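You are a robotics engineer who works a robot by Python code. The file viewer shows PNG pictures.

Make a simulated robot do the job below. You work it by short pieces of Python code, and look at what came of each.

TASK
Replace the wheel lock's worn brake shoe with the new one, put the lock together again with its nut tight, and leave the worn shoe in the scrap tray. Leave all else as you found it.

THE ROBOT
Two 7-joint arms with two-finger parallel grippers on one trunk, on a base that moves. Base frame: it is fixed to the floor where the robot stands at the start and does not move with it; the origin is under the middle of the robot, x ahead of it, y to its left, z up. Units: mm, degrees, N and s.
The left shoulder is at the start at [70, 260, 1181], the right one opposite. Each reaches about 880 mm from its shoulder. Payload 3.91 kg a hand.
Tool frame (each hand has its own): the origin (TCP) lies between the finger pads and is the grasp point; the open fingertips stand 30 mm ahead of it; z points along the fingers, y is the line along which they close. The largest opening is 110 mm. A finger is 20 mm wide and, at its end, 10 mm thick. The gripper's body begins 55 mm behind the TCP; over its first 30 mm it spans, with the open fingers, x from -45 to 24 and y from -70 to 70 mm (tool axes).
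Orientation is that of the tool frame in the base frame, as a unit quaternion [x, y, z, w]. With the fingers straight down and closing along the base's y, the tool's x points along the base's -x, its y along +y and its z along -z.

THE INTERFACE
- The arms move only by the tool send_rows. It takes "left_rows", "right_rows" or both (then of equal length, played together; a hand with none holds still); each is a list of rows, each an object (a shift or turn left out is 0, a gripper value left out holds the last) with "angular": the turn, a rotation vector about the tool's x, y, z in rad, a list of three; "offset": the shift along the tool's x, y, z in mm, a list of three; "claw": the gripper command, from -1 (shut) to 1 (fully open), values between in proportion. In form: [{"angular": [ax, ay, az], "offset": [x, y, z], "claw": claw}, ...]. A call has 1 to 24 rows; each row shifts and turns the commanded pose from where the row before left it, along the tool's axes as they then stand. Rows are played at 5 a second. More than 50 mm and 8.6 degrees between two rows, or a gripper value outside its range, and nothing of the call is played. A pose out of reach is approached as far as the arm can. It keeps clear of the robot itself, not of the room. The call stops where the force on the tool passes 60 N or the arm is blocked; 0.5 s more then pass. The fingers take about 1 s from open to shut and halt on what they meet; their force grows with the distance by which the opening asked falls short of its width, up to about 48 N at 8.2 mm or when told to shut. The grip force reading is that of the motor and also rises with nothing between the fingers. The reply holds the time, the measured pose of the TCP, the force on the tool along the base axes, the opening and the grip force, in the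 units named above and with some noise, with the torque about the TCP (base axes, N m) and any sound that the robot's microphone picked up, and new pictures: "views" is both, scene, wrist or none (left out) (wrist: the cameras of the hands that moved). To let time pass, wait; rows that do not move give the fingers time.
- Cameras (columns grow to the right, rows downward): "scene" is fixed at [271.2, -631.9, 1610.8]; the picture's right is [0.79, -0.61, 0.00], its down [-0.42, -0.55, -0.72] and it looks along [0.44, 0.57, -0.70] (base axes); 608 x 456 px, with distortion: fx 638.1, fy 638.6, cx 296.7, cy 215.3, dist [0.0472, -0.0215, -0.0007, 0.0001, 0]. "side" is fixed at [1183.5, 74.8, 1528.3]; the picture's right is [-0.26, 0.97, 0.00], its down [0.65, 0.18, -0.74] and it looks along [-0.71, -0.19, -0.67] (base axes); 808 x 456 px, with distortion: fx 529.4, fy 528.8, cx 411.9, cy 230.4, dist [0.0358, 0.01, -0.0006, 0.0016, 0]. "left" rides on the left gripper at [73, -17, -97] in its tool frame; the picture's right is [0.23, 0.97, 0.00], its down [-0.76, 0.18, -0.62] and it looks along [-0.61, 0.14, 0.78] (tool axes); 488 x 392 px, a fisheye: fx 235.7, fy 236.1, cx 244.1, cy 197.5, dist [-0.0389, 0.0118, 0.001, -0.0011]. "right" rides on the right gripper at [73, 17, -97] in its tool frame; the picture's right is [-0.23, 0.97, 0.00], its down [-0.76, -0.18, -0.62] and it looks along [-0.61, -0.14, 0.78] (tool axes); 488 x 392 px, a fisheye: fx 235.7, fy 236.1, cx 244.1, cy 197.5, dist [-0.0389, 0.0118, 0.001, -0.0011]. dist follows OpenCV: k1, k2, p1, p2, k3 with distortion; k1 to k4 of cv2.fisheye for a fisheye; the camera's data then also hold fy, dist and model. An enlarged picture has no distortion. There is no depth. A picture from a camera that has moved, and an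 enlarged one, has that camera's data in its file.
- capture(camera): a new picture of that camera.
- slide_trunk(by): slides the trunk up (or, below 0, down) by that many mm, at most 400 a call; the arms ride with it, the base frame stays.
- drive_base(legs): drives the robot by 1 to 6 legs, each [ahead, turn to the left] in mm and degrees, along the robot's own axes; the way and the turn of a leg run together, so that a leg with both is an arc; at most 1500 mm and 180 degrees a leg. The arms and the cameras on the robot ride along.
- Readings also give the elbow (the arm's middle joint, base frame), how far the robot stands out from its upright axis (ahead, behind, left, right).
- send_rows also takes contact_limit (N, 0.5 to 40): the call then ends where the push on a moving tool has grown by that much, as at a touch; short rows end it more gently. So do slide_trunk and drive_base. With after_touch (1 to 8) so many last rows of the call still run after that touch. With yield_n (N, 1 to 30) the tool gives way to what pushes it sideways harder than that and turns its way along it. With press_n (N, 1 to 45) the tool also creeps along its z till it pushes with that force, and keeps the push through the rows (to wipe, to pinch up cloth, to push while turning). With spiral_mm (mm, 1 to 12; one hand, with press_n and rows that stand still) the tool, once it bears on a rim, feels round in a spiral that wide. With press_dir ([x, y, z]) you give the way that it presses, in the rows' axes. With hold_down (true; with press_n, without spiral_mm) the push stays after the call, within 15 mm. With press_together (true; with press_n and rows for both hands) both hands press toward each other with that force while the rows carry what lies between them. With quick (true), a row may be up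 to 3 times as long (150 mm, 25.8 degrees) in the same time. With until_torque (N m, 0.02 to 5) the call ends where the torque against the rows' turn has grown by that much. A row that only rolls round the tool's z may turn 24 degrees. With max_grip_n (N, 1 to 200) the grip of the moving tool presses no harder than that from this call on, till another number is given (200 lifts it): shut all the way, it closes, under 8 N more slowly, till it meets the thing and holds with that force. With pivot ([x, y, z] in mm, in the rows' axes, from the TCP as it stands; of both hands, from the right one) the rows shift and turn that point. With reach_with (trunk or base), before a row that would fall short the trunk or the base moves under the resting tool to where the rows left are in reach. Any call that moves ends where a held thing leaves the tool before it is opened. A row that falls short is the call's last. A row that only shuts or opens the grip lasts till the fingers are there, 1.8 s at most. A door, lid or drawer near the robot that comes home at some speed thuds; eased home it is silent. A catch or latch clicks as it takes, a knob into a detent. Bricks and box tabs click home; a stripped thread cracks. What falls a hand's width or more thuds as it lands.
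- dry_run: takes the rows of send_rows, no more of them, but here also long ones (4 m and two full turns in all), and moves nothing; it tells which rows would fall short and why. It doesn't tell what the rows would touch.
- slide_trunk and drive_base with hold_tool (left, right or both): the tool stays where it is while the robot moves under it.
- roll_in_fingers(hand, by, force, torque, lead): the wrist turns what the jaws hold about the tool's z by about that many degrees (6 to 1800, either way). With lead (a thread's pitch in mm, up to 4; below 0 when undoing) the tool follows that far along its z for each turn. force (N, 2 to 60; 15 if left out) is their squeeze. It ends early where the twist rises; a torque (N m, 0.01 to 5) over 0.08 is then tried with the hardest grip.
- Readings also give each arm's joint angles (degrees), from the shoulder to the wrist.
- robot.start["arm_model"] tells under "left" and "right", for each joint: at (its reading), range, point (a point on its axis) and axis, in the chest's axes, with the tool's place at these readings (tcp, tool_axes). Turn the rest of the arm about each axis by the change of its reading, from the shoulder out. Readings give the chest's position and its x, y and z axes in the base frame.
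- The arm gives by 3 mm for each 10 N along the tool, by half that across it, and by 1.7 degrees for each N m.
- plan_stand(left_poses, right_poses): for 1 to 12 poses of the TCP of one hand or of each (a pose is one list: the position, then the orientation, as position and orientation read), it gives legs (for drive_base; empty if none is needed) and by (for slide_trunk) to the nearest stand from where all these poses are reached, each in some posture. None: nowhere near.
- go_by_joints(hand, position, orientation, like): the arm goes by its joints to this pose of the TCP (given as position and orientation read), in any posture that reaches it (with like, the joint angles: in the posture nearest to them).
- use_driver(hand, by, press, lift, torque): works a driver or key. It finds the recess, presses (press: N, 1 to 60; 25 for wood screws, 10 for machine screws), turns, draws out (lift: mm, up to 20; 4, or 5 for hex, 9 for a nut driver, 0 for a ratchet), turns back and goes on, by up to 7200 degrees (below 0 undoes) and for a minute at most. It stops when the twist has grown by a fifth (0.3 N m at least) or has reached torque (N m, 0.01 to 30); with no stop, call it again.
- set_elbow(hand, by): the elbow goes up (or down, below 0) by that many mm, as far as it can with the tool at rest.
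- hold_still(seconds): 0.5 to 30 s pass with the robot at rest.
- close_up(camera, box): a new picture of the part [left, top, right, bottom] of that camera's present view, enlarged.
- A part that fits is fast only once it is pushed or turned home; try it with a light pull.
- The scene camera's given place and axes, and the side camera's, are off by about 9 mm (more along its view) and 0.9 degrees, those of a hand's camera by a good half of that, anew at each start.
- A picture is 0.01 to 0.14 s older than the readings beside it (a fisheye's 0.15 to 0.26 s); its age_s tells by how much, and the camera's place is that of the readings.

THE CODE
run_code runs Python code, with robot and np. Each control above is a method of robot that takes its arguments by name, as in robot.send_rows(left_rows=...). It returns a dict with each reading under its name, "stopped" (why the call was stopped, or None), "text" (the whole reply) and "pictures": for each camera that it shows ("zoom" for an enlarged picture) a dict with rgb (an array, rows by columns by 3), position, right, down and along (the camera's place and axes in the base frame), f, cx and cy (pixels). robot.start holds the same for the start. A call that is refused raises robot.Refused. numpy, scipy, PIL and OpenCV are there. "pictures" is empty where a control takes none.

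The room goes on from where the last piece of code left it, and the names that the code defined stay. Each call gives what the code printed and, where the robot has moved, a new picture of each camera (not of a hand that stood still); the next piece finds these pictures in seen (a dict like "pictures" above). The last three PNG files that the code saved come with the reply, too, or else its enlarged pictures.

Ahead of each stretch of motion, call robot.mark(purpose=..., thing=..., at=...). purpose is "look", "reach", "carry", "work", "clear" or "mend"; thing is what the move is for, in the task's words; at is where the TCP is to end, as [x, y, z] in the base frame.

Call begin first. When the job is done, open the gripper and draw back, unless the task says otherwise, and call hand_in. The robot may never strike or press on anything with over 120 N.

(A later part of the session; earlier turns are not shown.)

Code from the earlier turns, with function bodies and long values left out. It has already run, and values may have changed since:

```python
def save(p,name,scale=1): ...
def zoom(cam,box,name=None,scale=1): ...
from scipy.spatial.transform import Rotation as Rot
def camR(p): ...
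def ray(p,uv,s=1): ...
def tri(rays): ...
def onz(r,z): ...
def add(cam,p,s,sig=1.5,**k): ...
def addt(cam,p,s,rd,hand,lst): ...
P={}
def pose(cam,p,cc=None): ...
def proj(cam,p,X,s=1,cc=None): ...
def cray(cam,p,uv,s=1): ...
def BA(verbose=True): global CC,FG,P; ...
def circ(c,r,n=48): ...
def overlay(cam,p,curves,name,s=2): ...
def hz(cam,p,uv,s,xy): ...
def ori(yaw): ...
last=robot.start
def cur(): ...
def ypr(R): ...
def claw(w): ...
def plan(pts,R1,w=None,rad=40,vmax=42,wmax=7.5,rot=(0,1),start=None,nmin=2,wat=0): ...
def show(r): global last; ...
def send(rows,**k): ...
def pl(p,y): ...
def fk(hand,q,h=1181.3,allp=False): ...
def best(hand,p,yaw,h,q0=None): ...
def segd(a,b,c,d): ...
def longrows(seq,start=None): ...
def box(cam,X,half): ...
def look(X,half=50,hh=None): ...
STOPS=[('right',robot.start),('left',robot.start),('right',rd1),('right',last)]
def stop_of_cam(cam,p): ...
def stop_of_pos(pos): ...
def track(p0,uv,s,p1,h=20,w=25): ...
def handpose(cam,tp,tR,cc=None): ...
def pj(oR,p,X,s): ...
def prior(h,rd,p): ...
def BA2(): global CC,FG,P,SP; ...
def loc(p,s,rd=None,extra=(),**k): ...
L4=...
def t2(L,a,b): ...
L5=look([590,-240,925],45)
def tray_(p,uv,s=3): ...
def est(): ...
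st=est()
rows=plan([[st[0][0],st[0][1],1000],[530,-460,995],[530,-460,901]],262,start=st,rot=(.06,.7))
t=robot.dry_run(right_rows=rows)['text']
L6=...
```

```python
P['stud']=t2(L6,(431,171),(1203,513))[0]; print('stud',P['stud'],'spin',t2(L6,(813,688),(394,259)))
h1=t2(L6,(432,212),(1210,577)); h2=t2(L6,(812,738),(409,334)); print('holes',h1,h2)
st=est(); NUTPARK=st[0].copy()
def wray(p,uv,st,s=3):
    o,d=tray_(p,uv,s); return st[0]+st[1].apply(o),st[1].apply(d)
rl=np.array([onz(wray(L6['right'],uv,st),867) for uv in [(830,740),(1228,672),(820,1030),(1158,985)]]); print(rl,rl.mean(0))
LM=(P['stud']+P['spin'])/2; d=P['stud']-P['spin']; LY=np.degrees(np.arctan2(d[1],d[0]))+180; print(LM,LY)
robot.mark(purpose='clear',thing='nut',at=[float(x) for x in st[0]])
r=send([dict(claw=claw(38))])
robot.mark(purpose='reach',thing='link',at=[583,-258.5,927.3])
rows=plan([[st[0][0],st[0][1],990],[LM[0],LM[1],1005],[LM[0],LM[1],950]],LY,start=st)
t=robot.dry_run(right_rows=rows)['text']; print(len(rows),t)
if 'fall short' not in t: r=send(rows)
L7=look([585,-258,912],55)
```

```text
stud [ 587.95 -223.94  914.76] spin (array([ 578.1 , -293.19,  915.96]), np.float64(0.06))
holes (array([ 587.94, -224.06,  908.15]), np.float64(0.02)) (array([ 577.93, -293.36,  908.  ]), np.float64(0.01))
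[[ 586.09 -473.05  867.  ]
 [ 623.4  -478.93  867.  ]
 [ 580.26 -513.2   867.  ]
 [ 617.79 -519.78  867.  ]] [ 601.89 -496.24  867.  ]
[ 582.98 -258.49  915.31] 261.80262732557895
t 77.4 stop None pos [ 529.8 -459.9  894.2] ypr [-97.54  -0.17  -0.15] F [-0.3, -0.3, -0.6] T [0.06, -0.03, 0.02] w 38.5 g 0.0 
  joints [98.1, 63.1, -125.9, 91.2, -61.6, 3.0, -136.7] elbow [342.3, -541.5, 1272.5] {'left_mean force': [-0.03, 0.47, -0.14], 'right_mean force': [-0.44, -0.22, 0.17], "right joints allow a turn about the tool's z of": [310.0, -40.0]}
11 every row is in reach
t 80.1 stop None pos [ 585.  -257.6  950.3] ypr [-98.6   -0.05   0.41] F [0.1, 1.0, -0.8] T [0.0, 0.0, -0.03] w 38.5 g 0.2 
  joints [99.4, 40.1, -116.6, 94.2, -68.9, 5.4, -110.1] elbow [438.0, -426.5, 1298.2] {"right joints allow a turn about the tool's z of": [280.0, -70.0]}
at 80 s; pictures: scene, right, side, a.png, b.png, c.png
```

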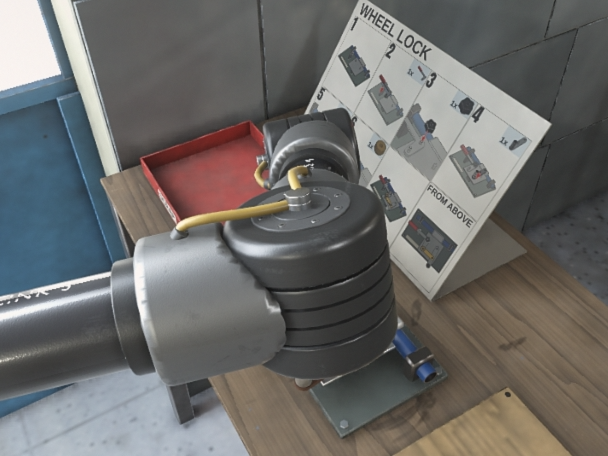

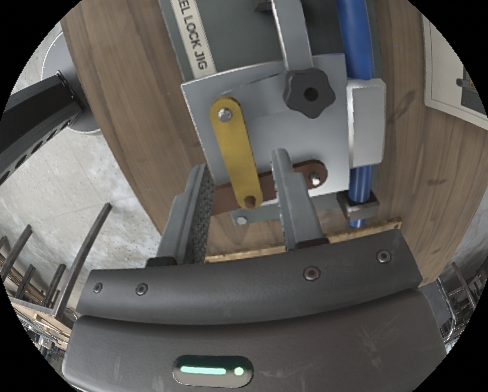

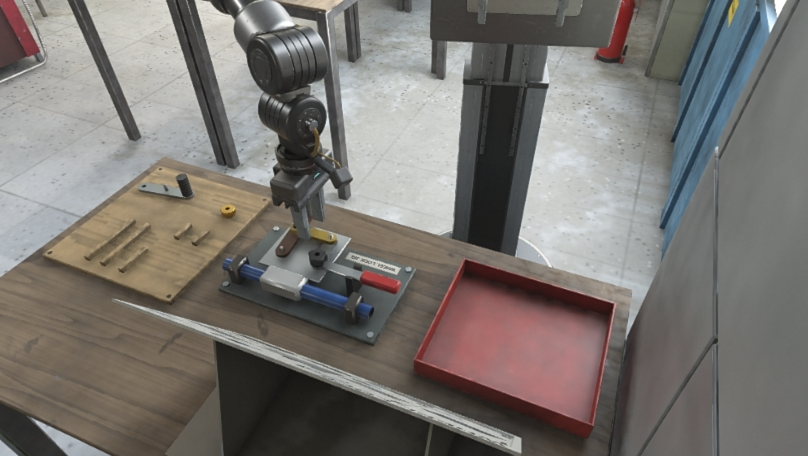

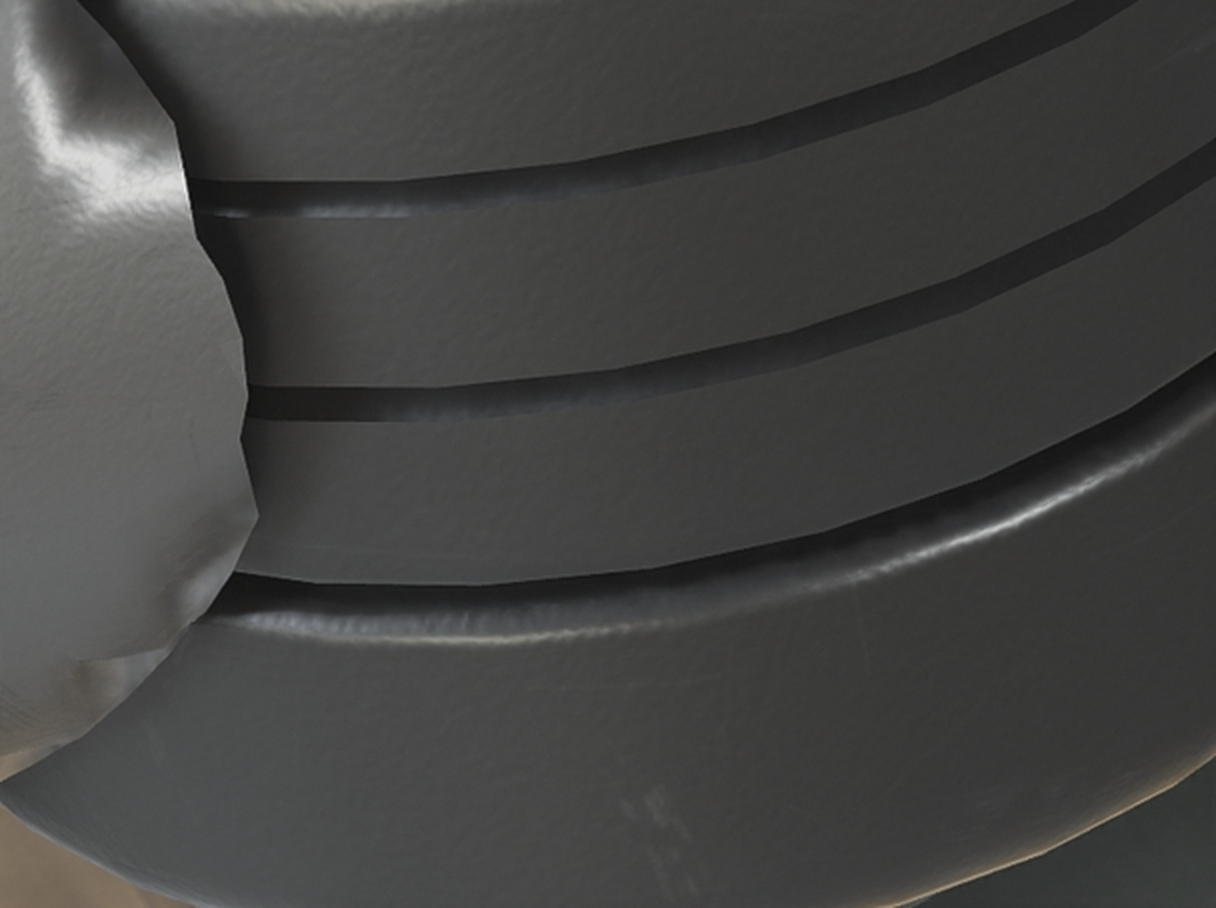

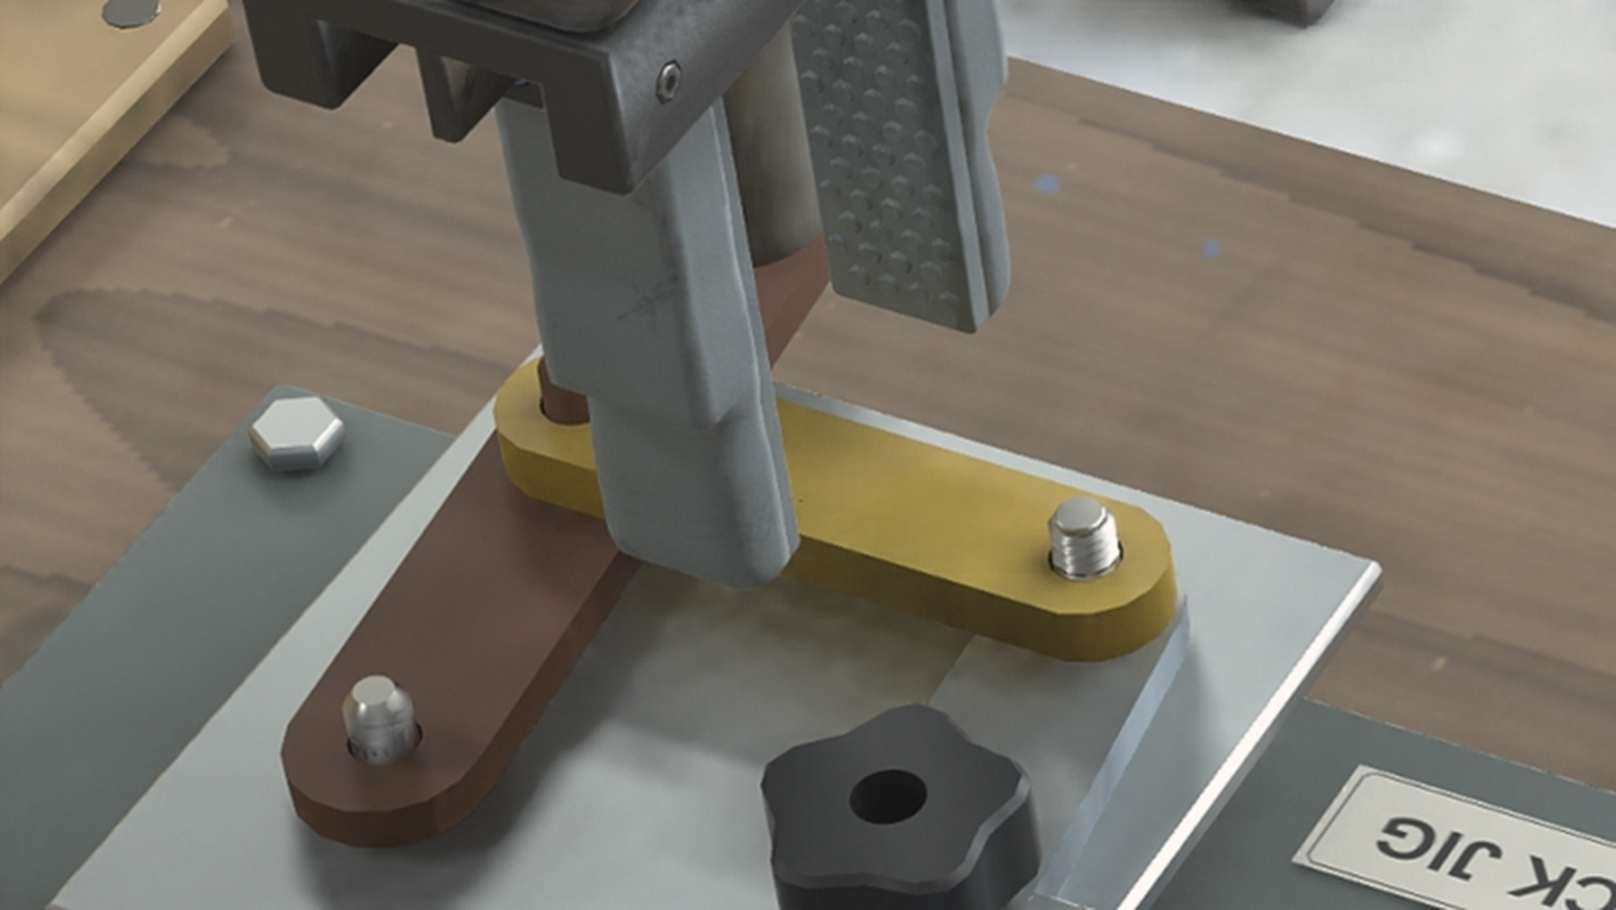

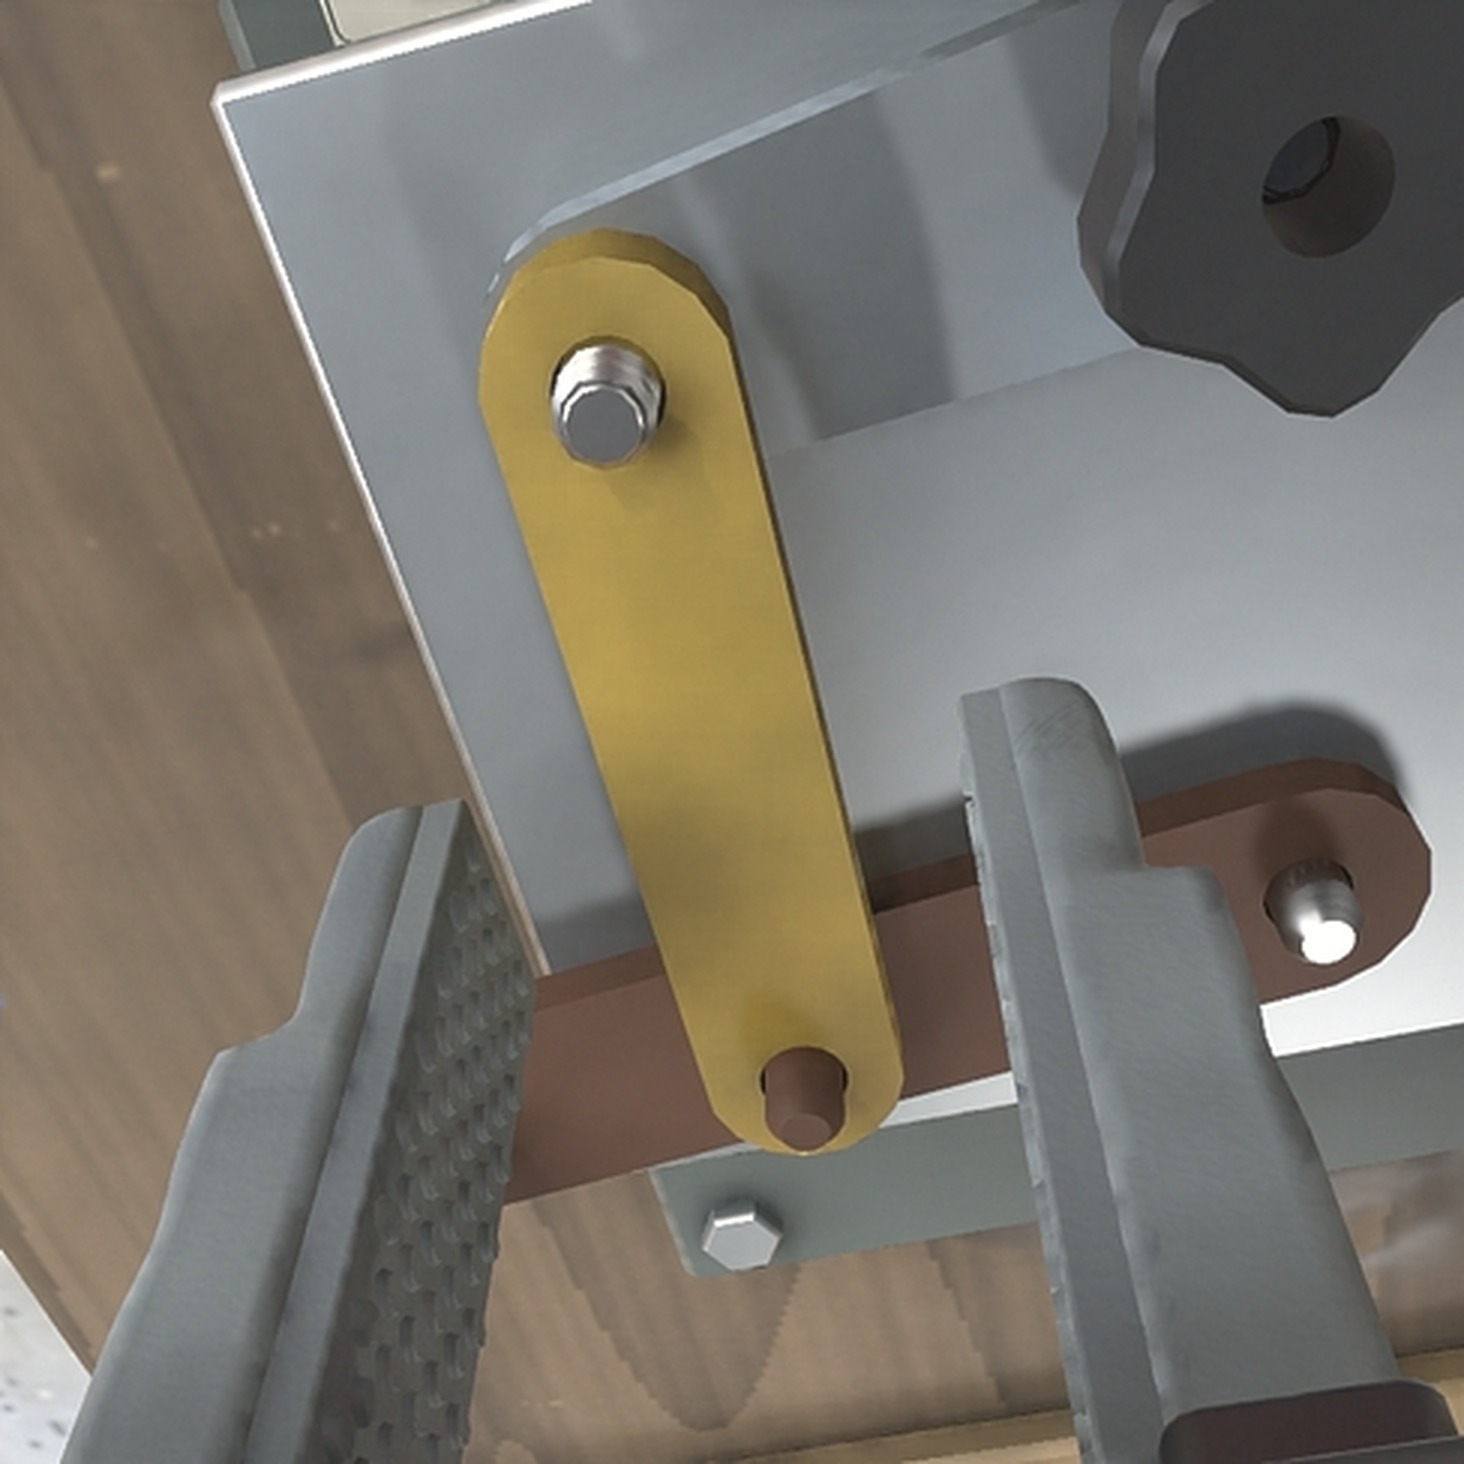

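```python
add('scene',L6['scene'],2,stud=(431,171),spinb=(813,688)); add('side',L6['side'],2,stud=(1203,513),spinb=(394,259))
add('right',L7['right'],3,2,stud=(604,426),spinb=(805,1131),piv=(1329,941),knob=(1328,187),jNR=(741,1244))
addt('side',L7['side'],2,last,'right',[(1,-1,(975,333)),(-1,-1,(833,293))]); addt('right',L7['right'],3,last,'right',[(1,-1,(464,799)),(1,1,(961,695))]); STOPS.append(('right',last))
add('scene',L4['scene'],2,nutb=(465,304)); add('side',L4['side'],2,nutb=(1027,448)); add('right',L4['right'],3,2,nutb=(572,552),jNR=(657,1226))
addt('scene',L4['scene'],2,L4['rd'],'right',[(-1,1,(705,346))]); addt('side',L4['side'],2,L4['rd'],'right',[(1,-1,(1223,419))]); STOPS.append(('right',L4['rd']))
BA2()
```

```text
tres right 1 -1 [ 2.15 -3.53] [ 0.25 -0.41]
  tres right 1 1 [-4.39  0.13] [-0.47  0.01]
  tres right 1 -1 [ 1.13 -3.77] [ 0.13 -0.45]
  tres side 1 -1 [-3.26 -2.97] [-0.39 -0.36]
  tres side -1 -1 [ 0.16 -5.04] [ 0.02 -0.61]
cost 58.952016139668075 169 FG [ 9.57 29.98  1.05]
scene [ 0.92 -0.51  5.82 -0.41 -0.24  1.43]
side [-1.84  1.62 -4.2  -0.4   0.51  0.29]
right [ 1.07 -3.58 -1.99 -0.24  0.28 -0.03]
left [-1.38  2.09  2.61 -0.11 -0.3   0.03]
stop 0 [ 352.71 -450.79 1117.66] [ 0.02 -0.03  0.06] [ 0.05  0.03 -0.04  0.   -0.02 -0.03]
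stop 1 [ 316.34  -17.53 1144.11] [-0.    0.   -0.01] [-0.11 -0.43 -0.14 -0.01  0.   -0.  ]
stop 2 [ 411.09 -397.57 1197.24] [7.92 0.15 0.07] [-0.17  0.16  0.4  -0.01  0.   -0.01]
stop 3 [ 587.9  -222.48  967.09] [81.98 -0.16 -0.01] [-0.18  0.24 -0.22 -0.01 -0.01  0.  ]
stop 4 [ 588.65 -223.98  942.4 ] [82.03 -0.16 -0.02] [ 0.84 -0.37  1.5  -0.02 -0.02  0.02]
stop 5 [ 584.49 -257.85  950.34] [-98.56  -0.07   0.33] [-0.36 -0.33 -0.27 -0.05  0.01 -0.02]
stop 6 [ 588.18 -224.17  944.82] [-97.84   0.04   0.07] [ 0.01  0.8  -0.67  0.04 -0.02  0.05]
bsFL [ 738.48 -452.19  859.44]
bsFR [ 701.41 -709.03  859.36]
bsNL [ 471.4  -414.09  859.41]
bsNR [ 434.25 -671.05  859.42]
cardR [ 925.53 -304.6  1113.36]
hole2 [ 499.97 -662.34  865.05]
jFR [ 693.32 -374.15  863.14]
jNL [584.49 -88.75 863.25]
jNR [ 546.98 -352.89  863.32]
knob [ 639.85 -226.3   918.26]
nut [ 587.77 -223.93  924.3 ]
nutb [ 587.76 -223.74  925.37]
pFR [ 659.2  -325.01  893.06]
pin2 [ 500.16 -609.99  880.63]
piv [ 629.95 -295.37  908.17]
rub [ 532.68 -291.63  942.25]
rub2 [ 499.34 -565.1   906.77]
spin [ 577.86 -292.82  916.05]
spinb [ 577.91 -292.95  916.06]
stud [ 587.84 -223.82  914.95]
tFL [807.05 215.62 884.2 ]
tFR [770.99 -29.55 884.23]
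tNL [591.47 248.03 884.19]
tNR [554.97   2.66 884.18]
at 80 s; pictures: none, as the robot has not moved
```

```python
LM=(P['stud']+P['spinb'])/2-[0.03,.1,0]; LY=261.8
robot.mark(purpose='reach',thing='link',at=[582.8,-258.5,927.3])
rows=plan([[LM[0],LM[1],927.2]],LY,start=SP[5],vmax=8)+[dict(claw=-1)]
r=send(rows,max_grip_n=200)
def look2(X,half=50,hh=None):
    return dict(side=zoom('side',box('side',X,half),'b.png',2),right=zoom('right',box('right',X,hh or half),'c.png',3),rd=last)
L8=look2([585,-255,910],55)
```

```text
t 82.2 stop None pos [ 583.  -259.2  927.7] ypr [-98.11   0.15  -0.17] F [-0.4, -0.5, -0.2] T [0.01, 0.0, -0.02] w 18.9 g 48.5 
  joints [96.7, 39.9, -117.0, 92.9, -66.9, 4.2, -111.3] elbow [437.3, -424.8, 1285.2] {"right joints allow a turn about the tool's z of": [290.0, -70.0]}
at 82 s; pictures: scene, right, side, b.png, c.png
```

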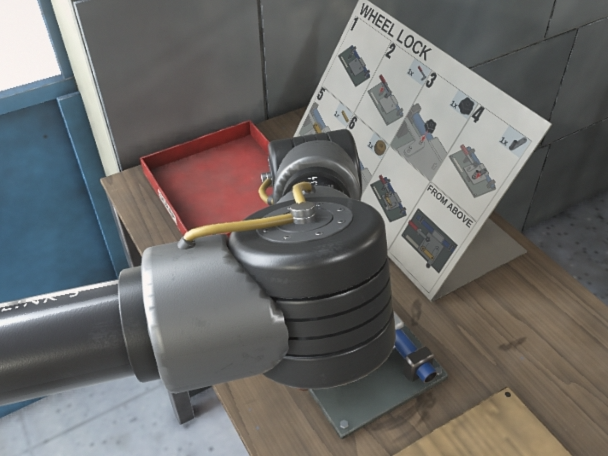

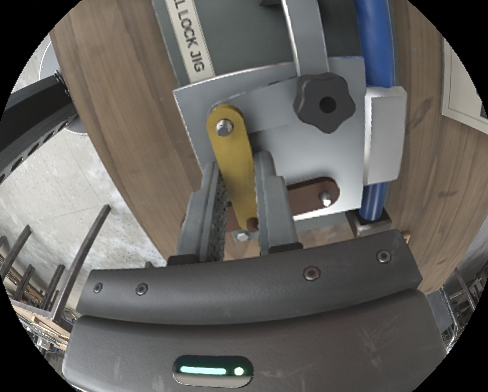

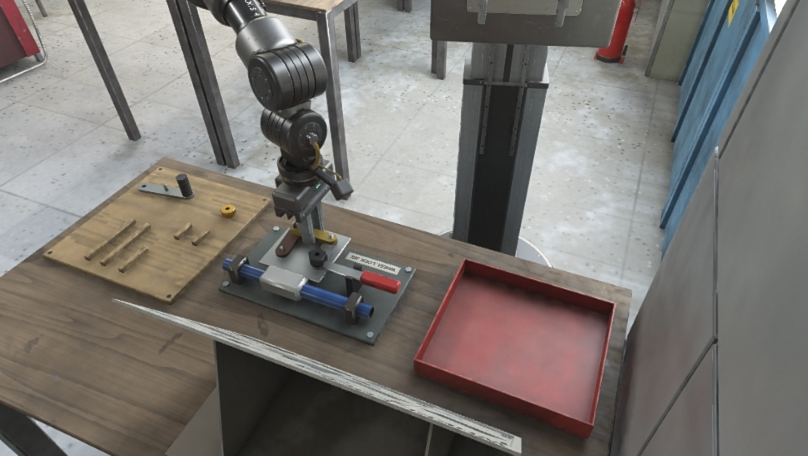

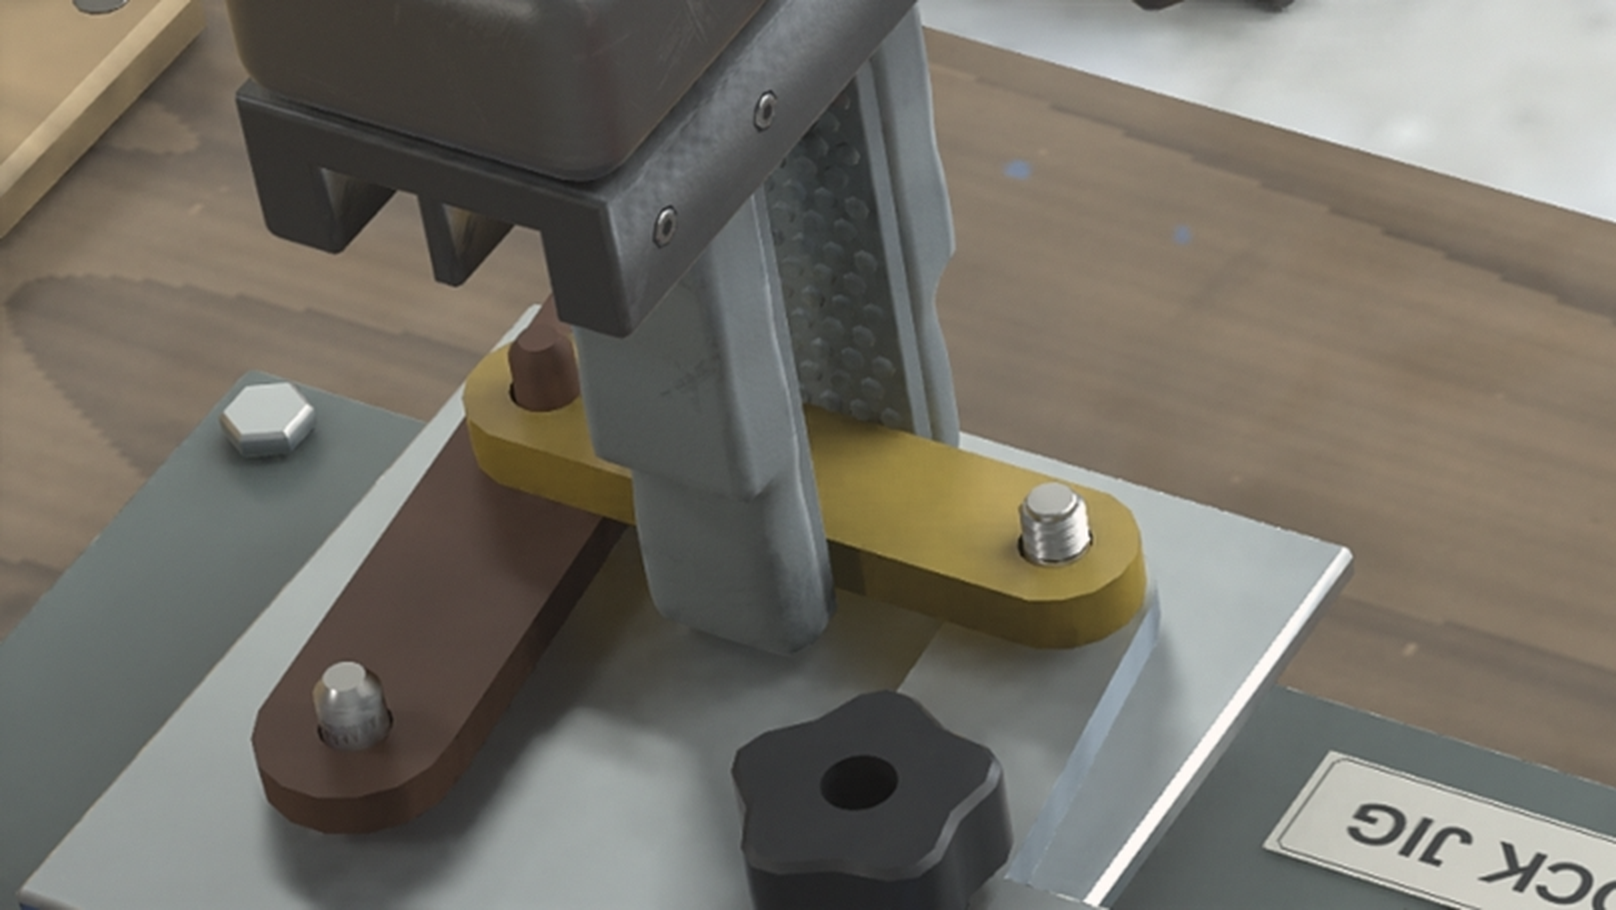

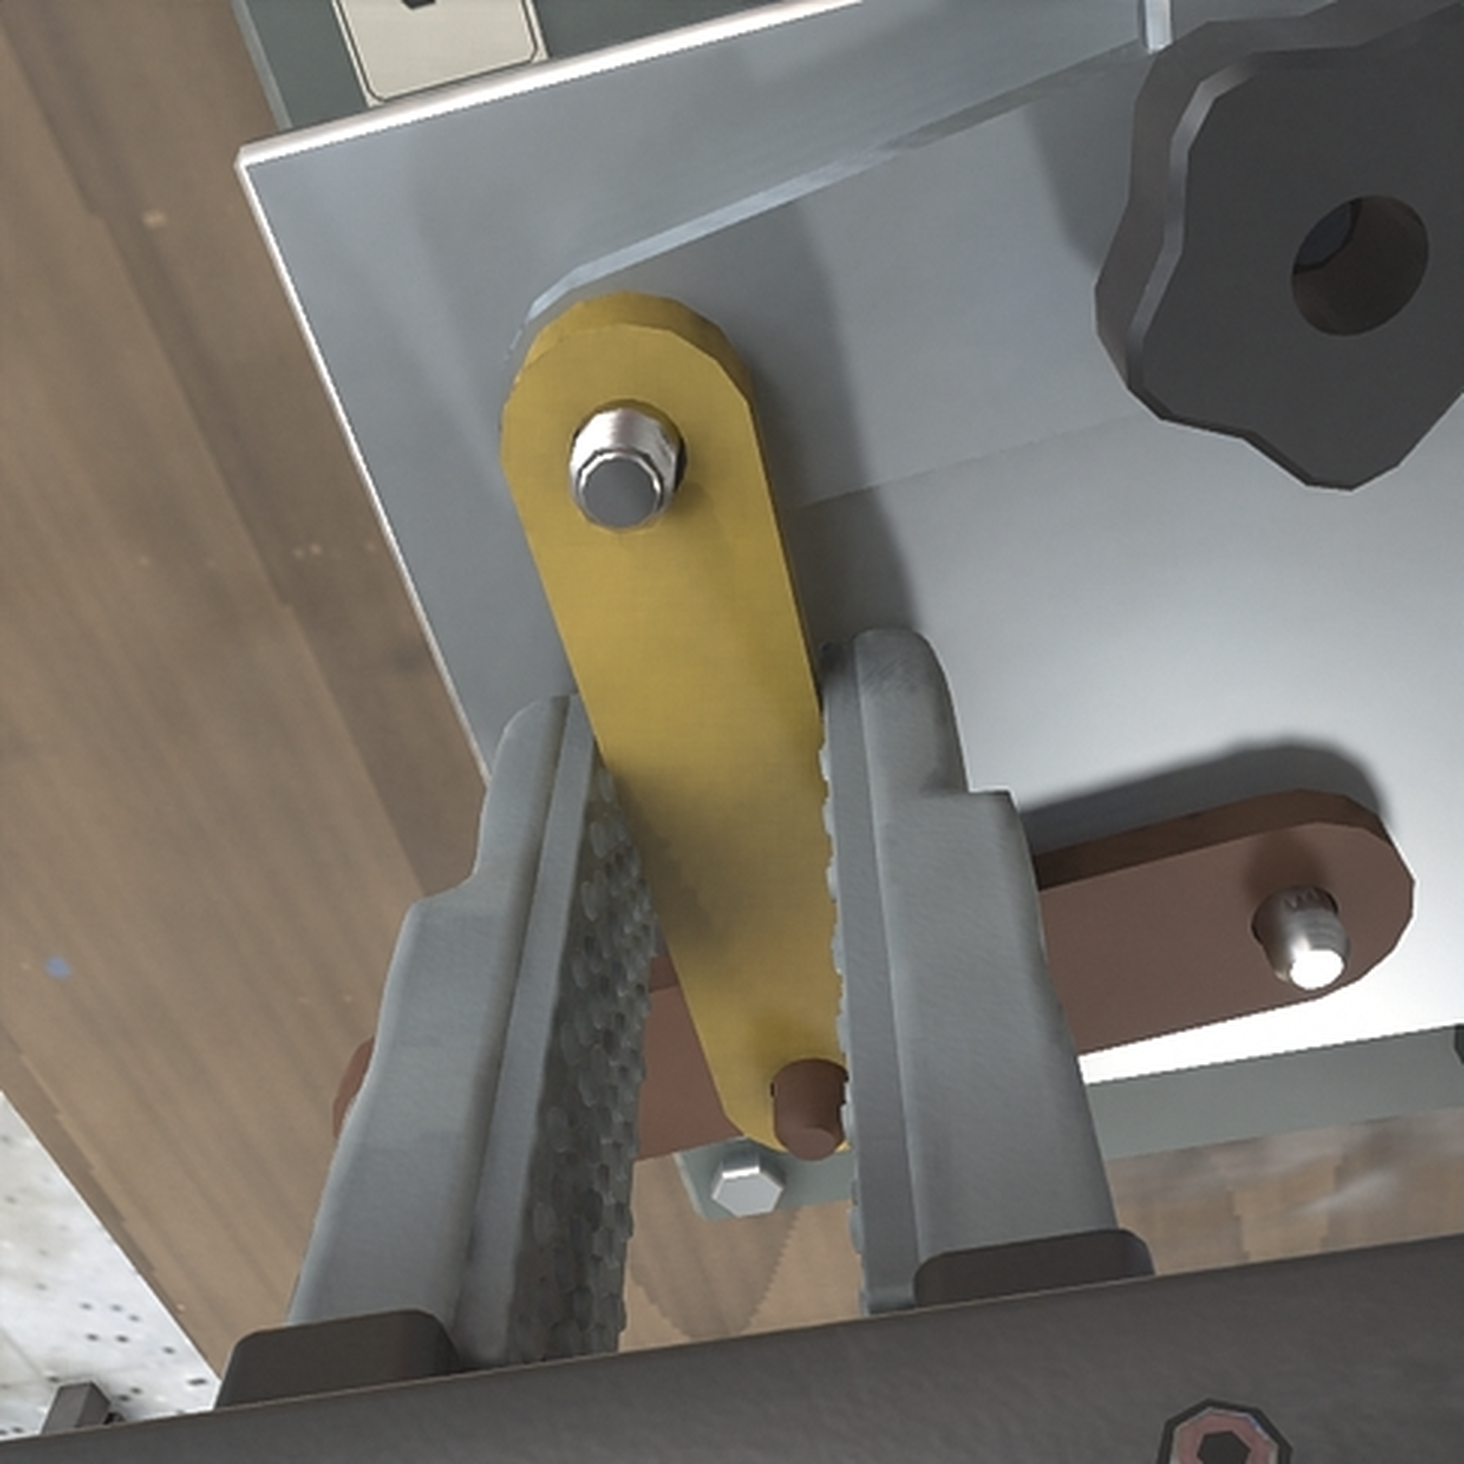

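```python
st=loc(L8['right'],3,stud=(619,491),spinb=(806,1140),piv=(1316,969),knob=(1359,266),jNR=(746,1193)); LINKGRIP=st
robot.mark(purpose='carry',thing='link',at=[601.5,-495.8,894.3])
r=send([dict(offset=[0,0,-d]) for d in (2,3,4,5,5,5)],contact_limit=10)
if r['stopped'] is None:
    st=(st[0]+st[1].apply([0,0,-24]),st[1])
    rows=plan([[st[0][0],st[0][1],990],[601.5,-495.8,975],[601.5,-495.8,900]],261.5,start=st)
    t=robot.dry_run(right_rows=rows)['text']; print(len(rows),t)
    if 'fall short' not in t:
        r=send(rows)
        if r['stopped'] is None: r=send([dict(offset=[0,0,1.5])]*7,contact_limit=2.5)
L9=look2([601.5,-495.8,875],55); L9['scene']=zoom('scene',box('scene',[583,-268,908],65),'a.png',2)
```

```text
loc [ 583.19 -258.91  925.91] [-98.13   0.24  -0.16] res [ 0.47  0.54 -2.43  0.03  0.72  0.21 -0.14 -1.07  2.54  1.08 -1.08 -1.09 -0.45  0.56 -0.79  0.14]
t 83.8 stop None pos [ 583.3 -259.5  952.9] ypr [-98.11   0.24  -0.1 ] F [0.2, 0.2, -0.6] T [-0.02, -0.03, -0.02] w 18.9 g 48.0 
  joints [99.3, 40.5, -116.1, 94.3, -69.3, 5.7, -110.6] elbow [437.7, -425.7, 1294.8] {"right joints allow a turn about the tool's z of": [280.0, -70.0]}
11 every row is in reach
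t 86.6 stop None pos [ 600.7 -497.1  900.4] ypr [-98.67  -0.07   0.09] F [-0.5, 0.2, -0.6] T [0.0, 0.0, -0.01] w 18.9 g 48.5 
  joints [95.1, 54.6, -125.4, 67.4, -61.9, 14.1, -148.1] elbow [379.4, -506.2, 1265.4] {"right joints allow a turn about the tool's z of": [330.0, -30.0]}
t 88.2 stop stopped in row 6 (right hand): the force on the tool changed by as much as was asked; the commanded pose now lies on the row's line, as far along as the tool got pos [ 600.8 -496.9  896.3] ypr [-98.76  -0.16   0.01] F [0.5, -0.2, -1.1] T [0.0, 0.01, 0.02] w 18.9 g 48.0 
  joints [94.5, 54.5, -125.4, 66.9, -61.4, 14.2, -148.2] elbow [381.2, -507.7, 1261.8] {"right joints allow a turn about the tool's z of": [330.0, -30.0], 'stopped in row 6 (right hand)': "the force on the tool changed by as much as was asked; the commanded pose now lies on the row's line, as far along as the tool got"}
at 88 s; pictures: scene, right, side, b.png, c.png, a.png
```

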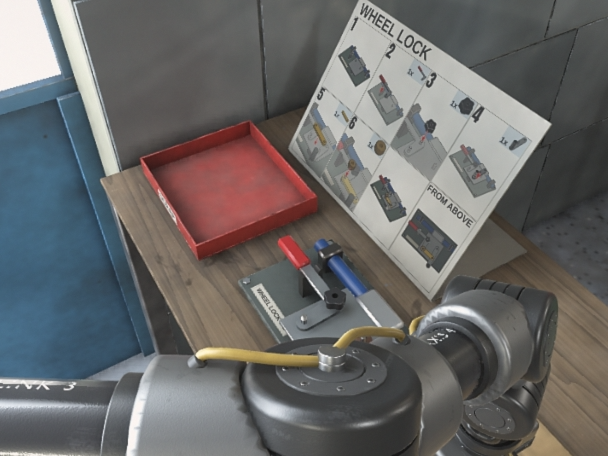

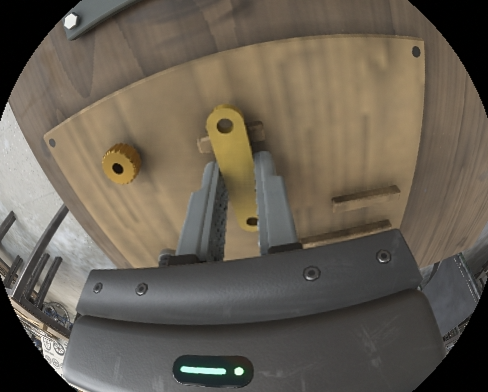

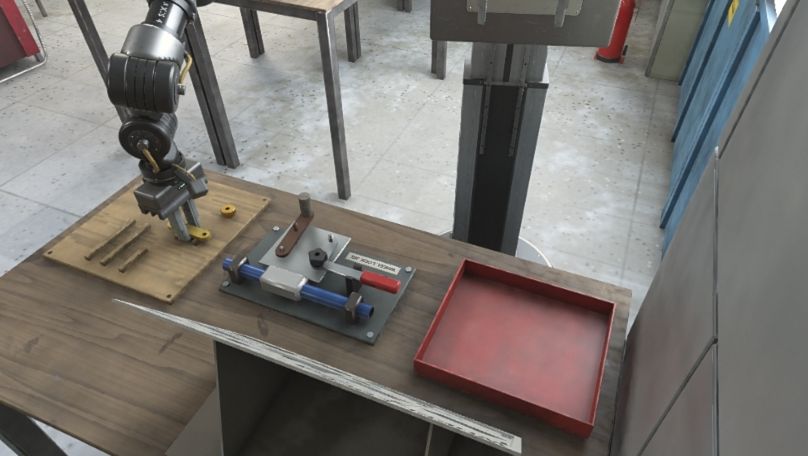

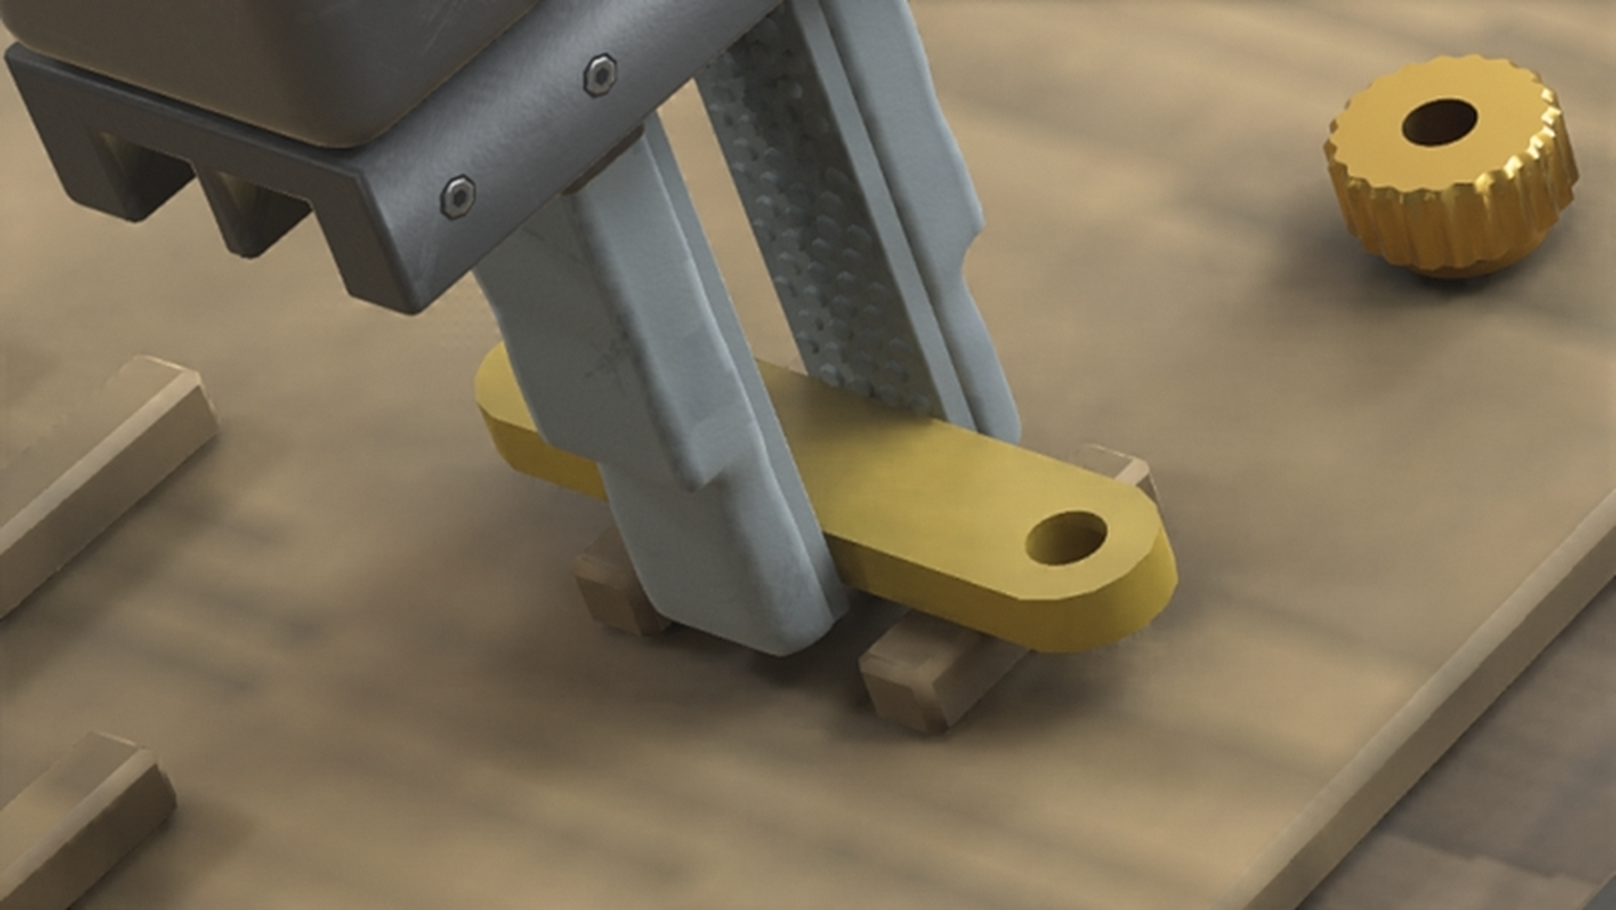

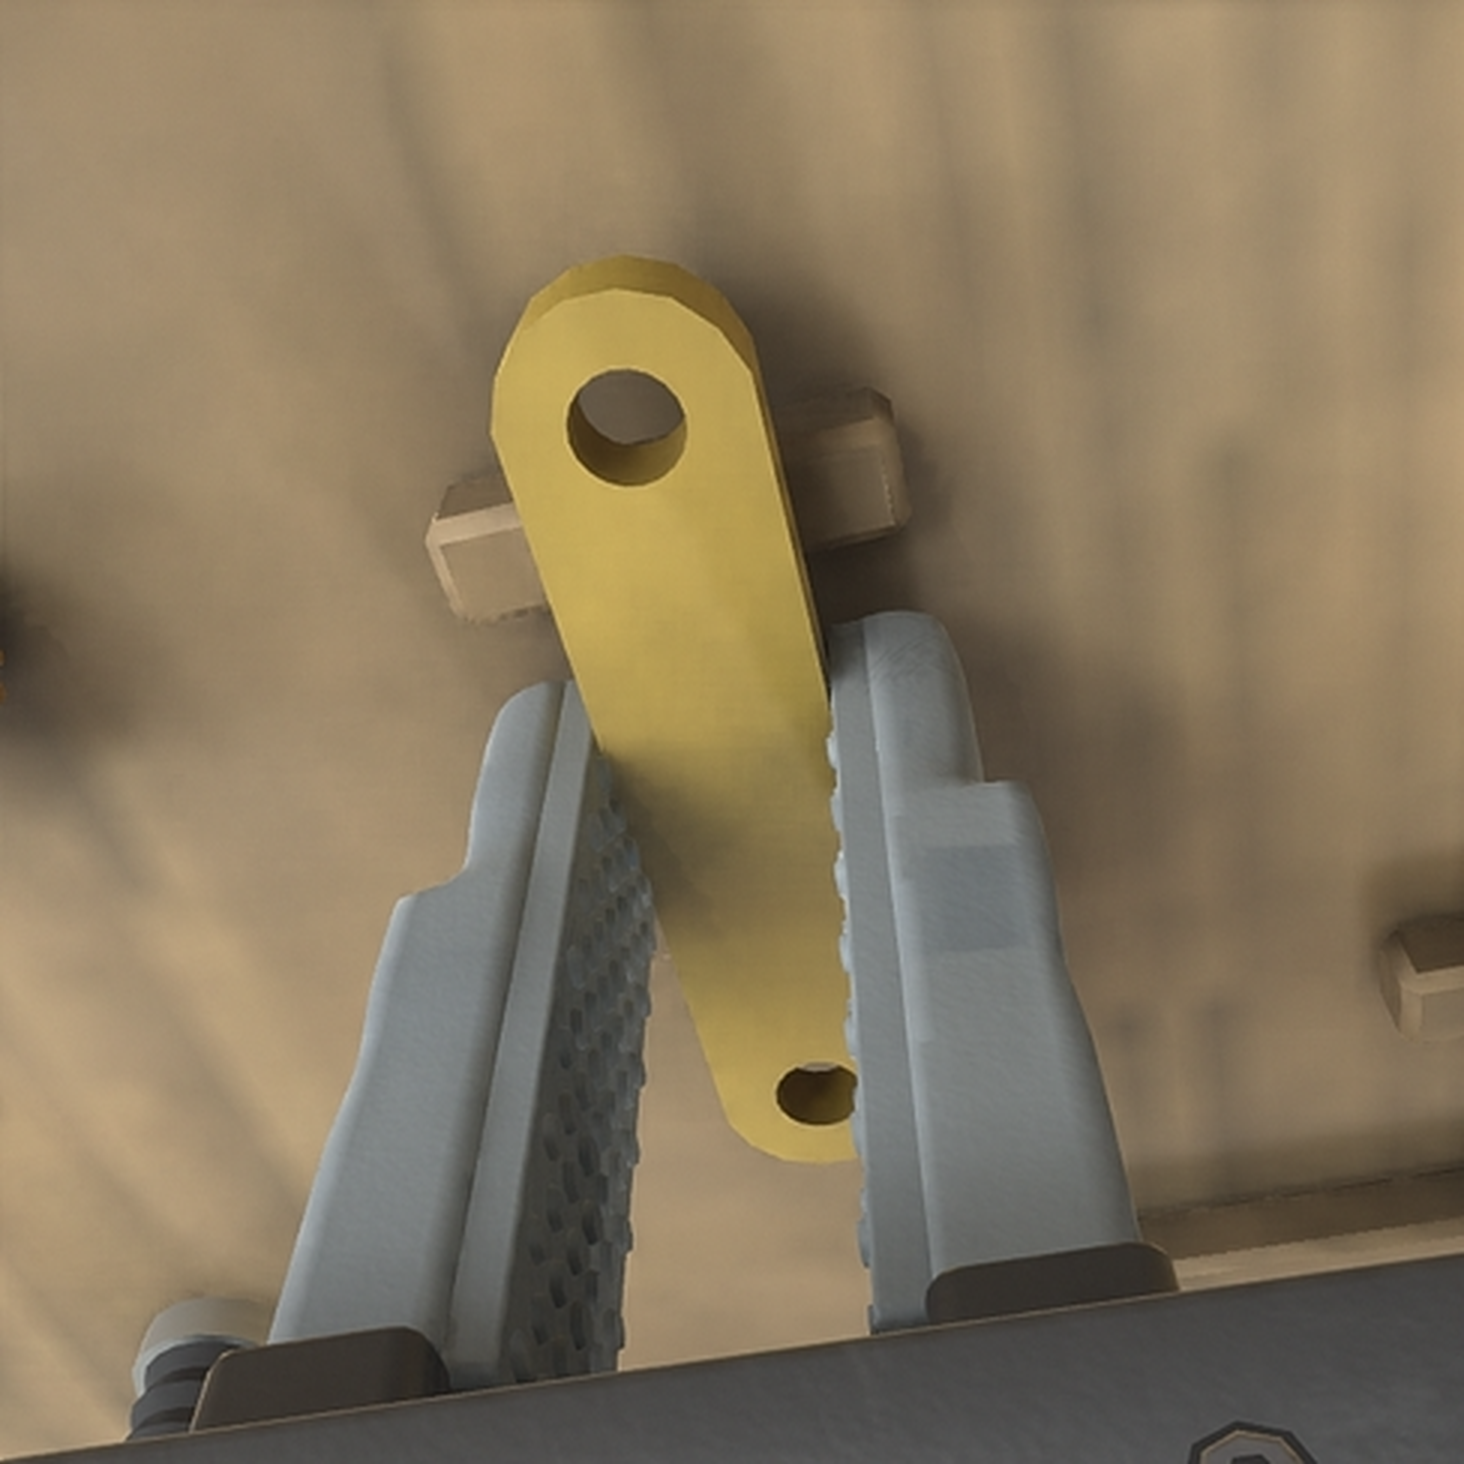

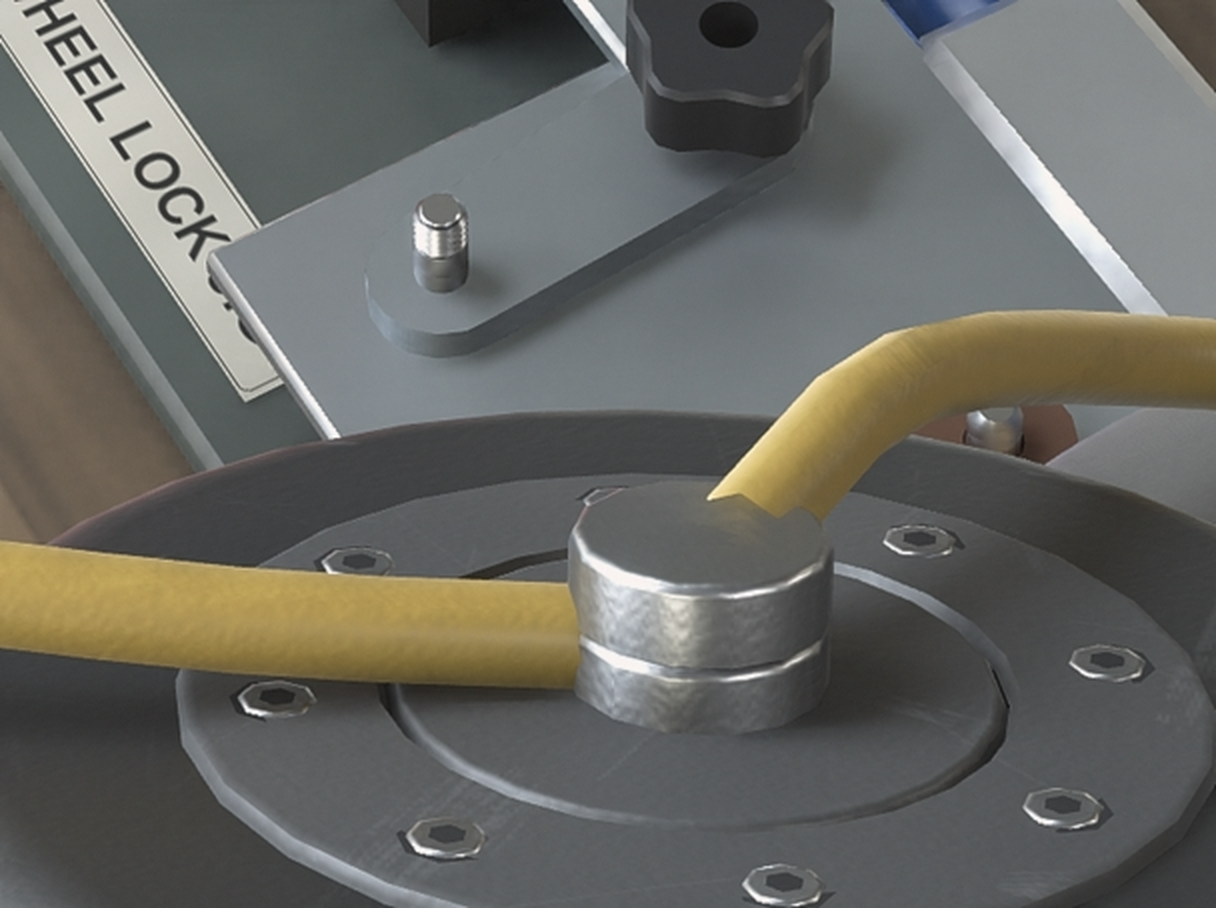

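```python
print('link holes in tool',onz(tray_(L9['right'],(627,427)),18.2),onz(tray_(L9['right'],(819,1093)),18.2))
print('link hole',onz(cray('side',L9['side'],(1066,538),2),875.2),'nut',onz(cray('side',L9['side'],(1440,122),2),875.1),'stud',onz(cray('scene',L9['scene'],(440,211),2),914.95))
robot.mark(purpose='clear',thing='link',at=[601,-497,895])
r=send([dict(claw=claw(38))]); st=est(); LINKPARK=st
robot.mark(purpose='reach',thing='worn brake shoe',at=[532.7,-291.6,938])
rows=plan([[st[0][0],st[0][1],985],[532.7,-291.6,1020],[532.7,-291.6,962]],267.8,start=st)
t=robot.dry_run(right_rows=rows)['text']; print(len(rows),t)
if 'fall short' not in t: r=send(rows)
L10=look2([580,-285,915],65)
```

```text
link holes in tool [35.15 -0.08 18.2 ] [-35.17  -0.17  18.2 ]
link hole [ 605.55 -462.72  875.2 ] nut [ 530.59 -458.28  875.1 ] stud [ 587.64 -223.96  914.95]
t 88.8 stop None pos [ 601.3 -496.2  897.3] ypr [-98.6   -0.25  -0.06] F [0.7, 0.1, -0.7] T [0.0, 0.01, 0.01] w 38.1 g 0.0 
  joints [94.4, 54.5, -125.4, 67.1, -61.4, 14.1, -148.1] elbow [382.8, -507.9, 1260.6] {'left_mean force': [0.16, -0.2, -0.58], 'right_mean force': [0.27, -0.21, -0.09], "right joints allow a turn about the tool's z of": [330.0, -30.0]}
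11 every row is in reach
t 91.5 stop None pos [ 532.  -290.4  961.6] ypr [-92.11  -0.08   0.24] F [0.0, -0.5, 0.2] T [0.0, 0.0, 0.0] w 38.1 g 0.0 
  joints [104.4, 48.0, -120.5, 108.0, -68.4, 2.9, -112.0] elbow [407.9, -473.3, 1311.8] {"right joints allow a turn about the tool's z of": [280.0, -60.0]}
at 91 s; pictures: scene, right, side, b.png, c.png
```

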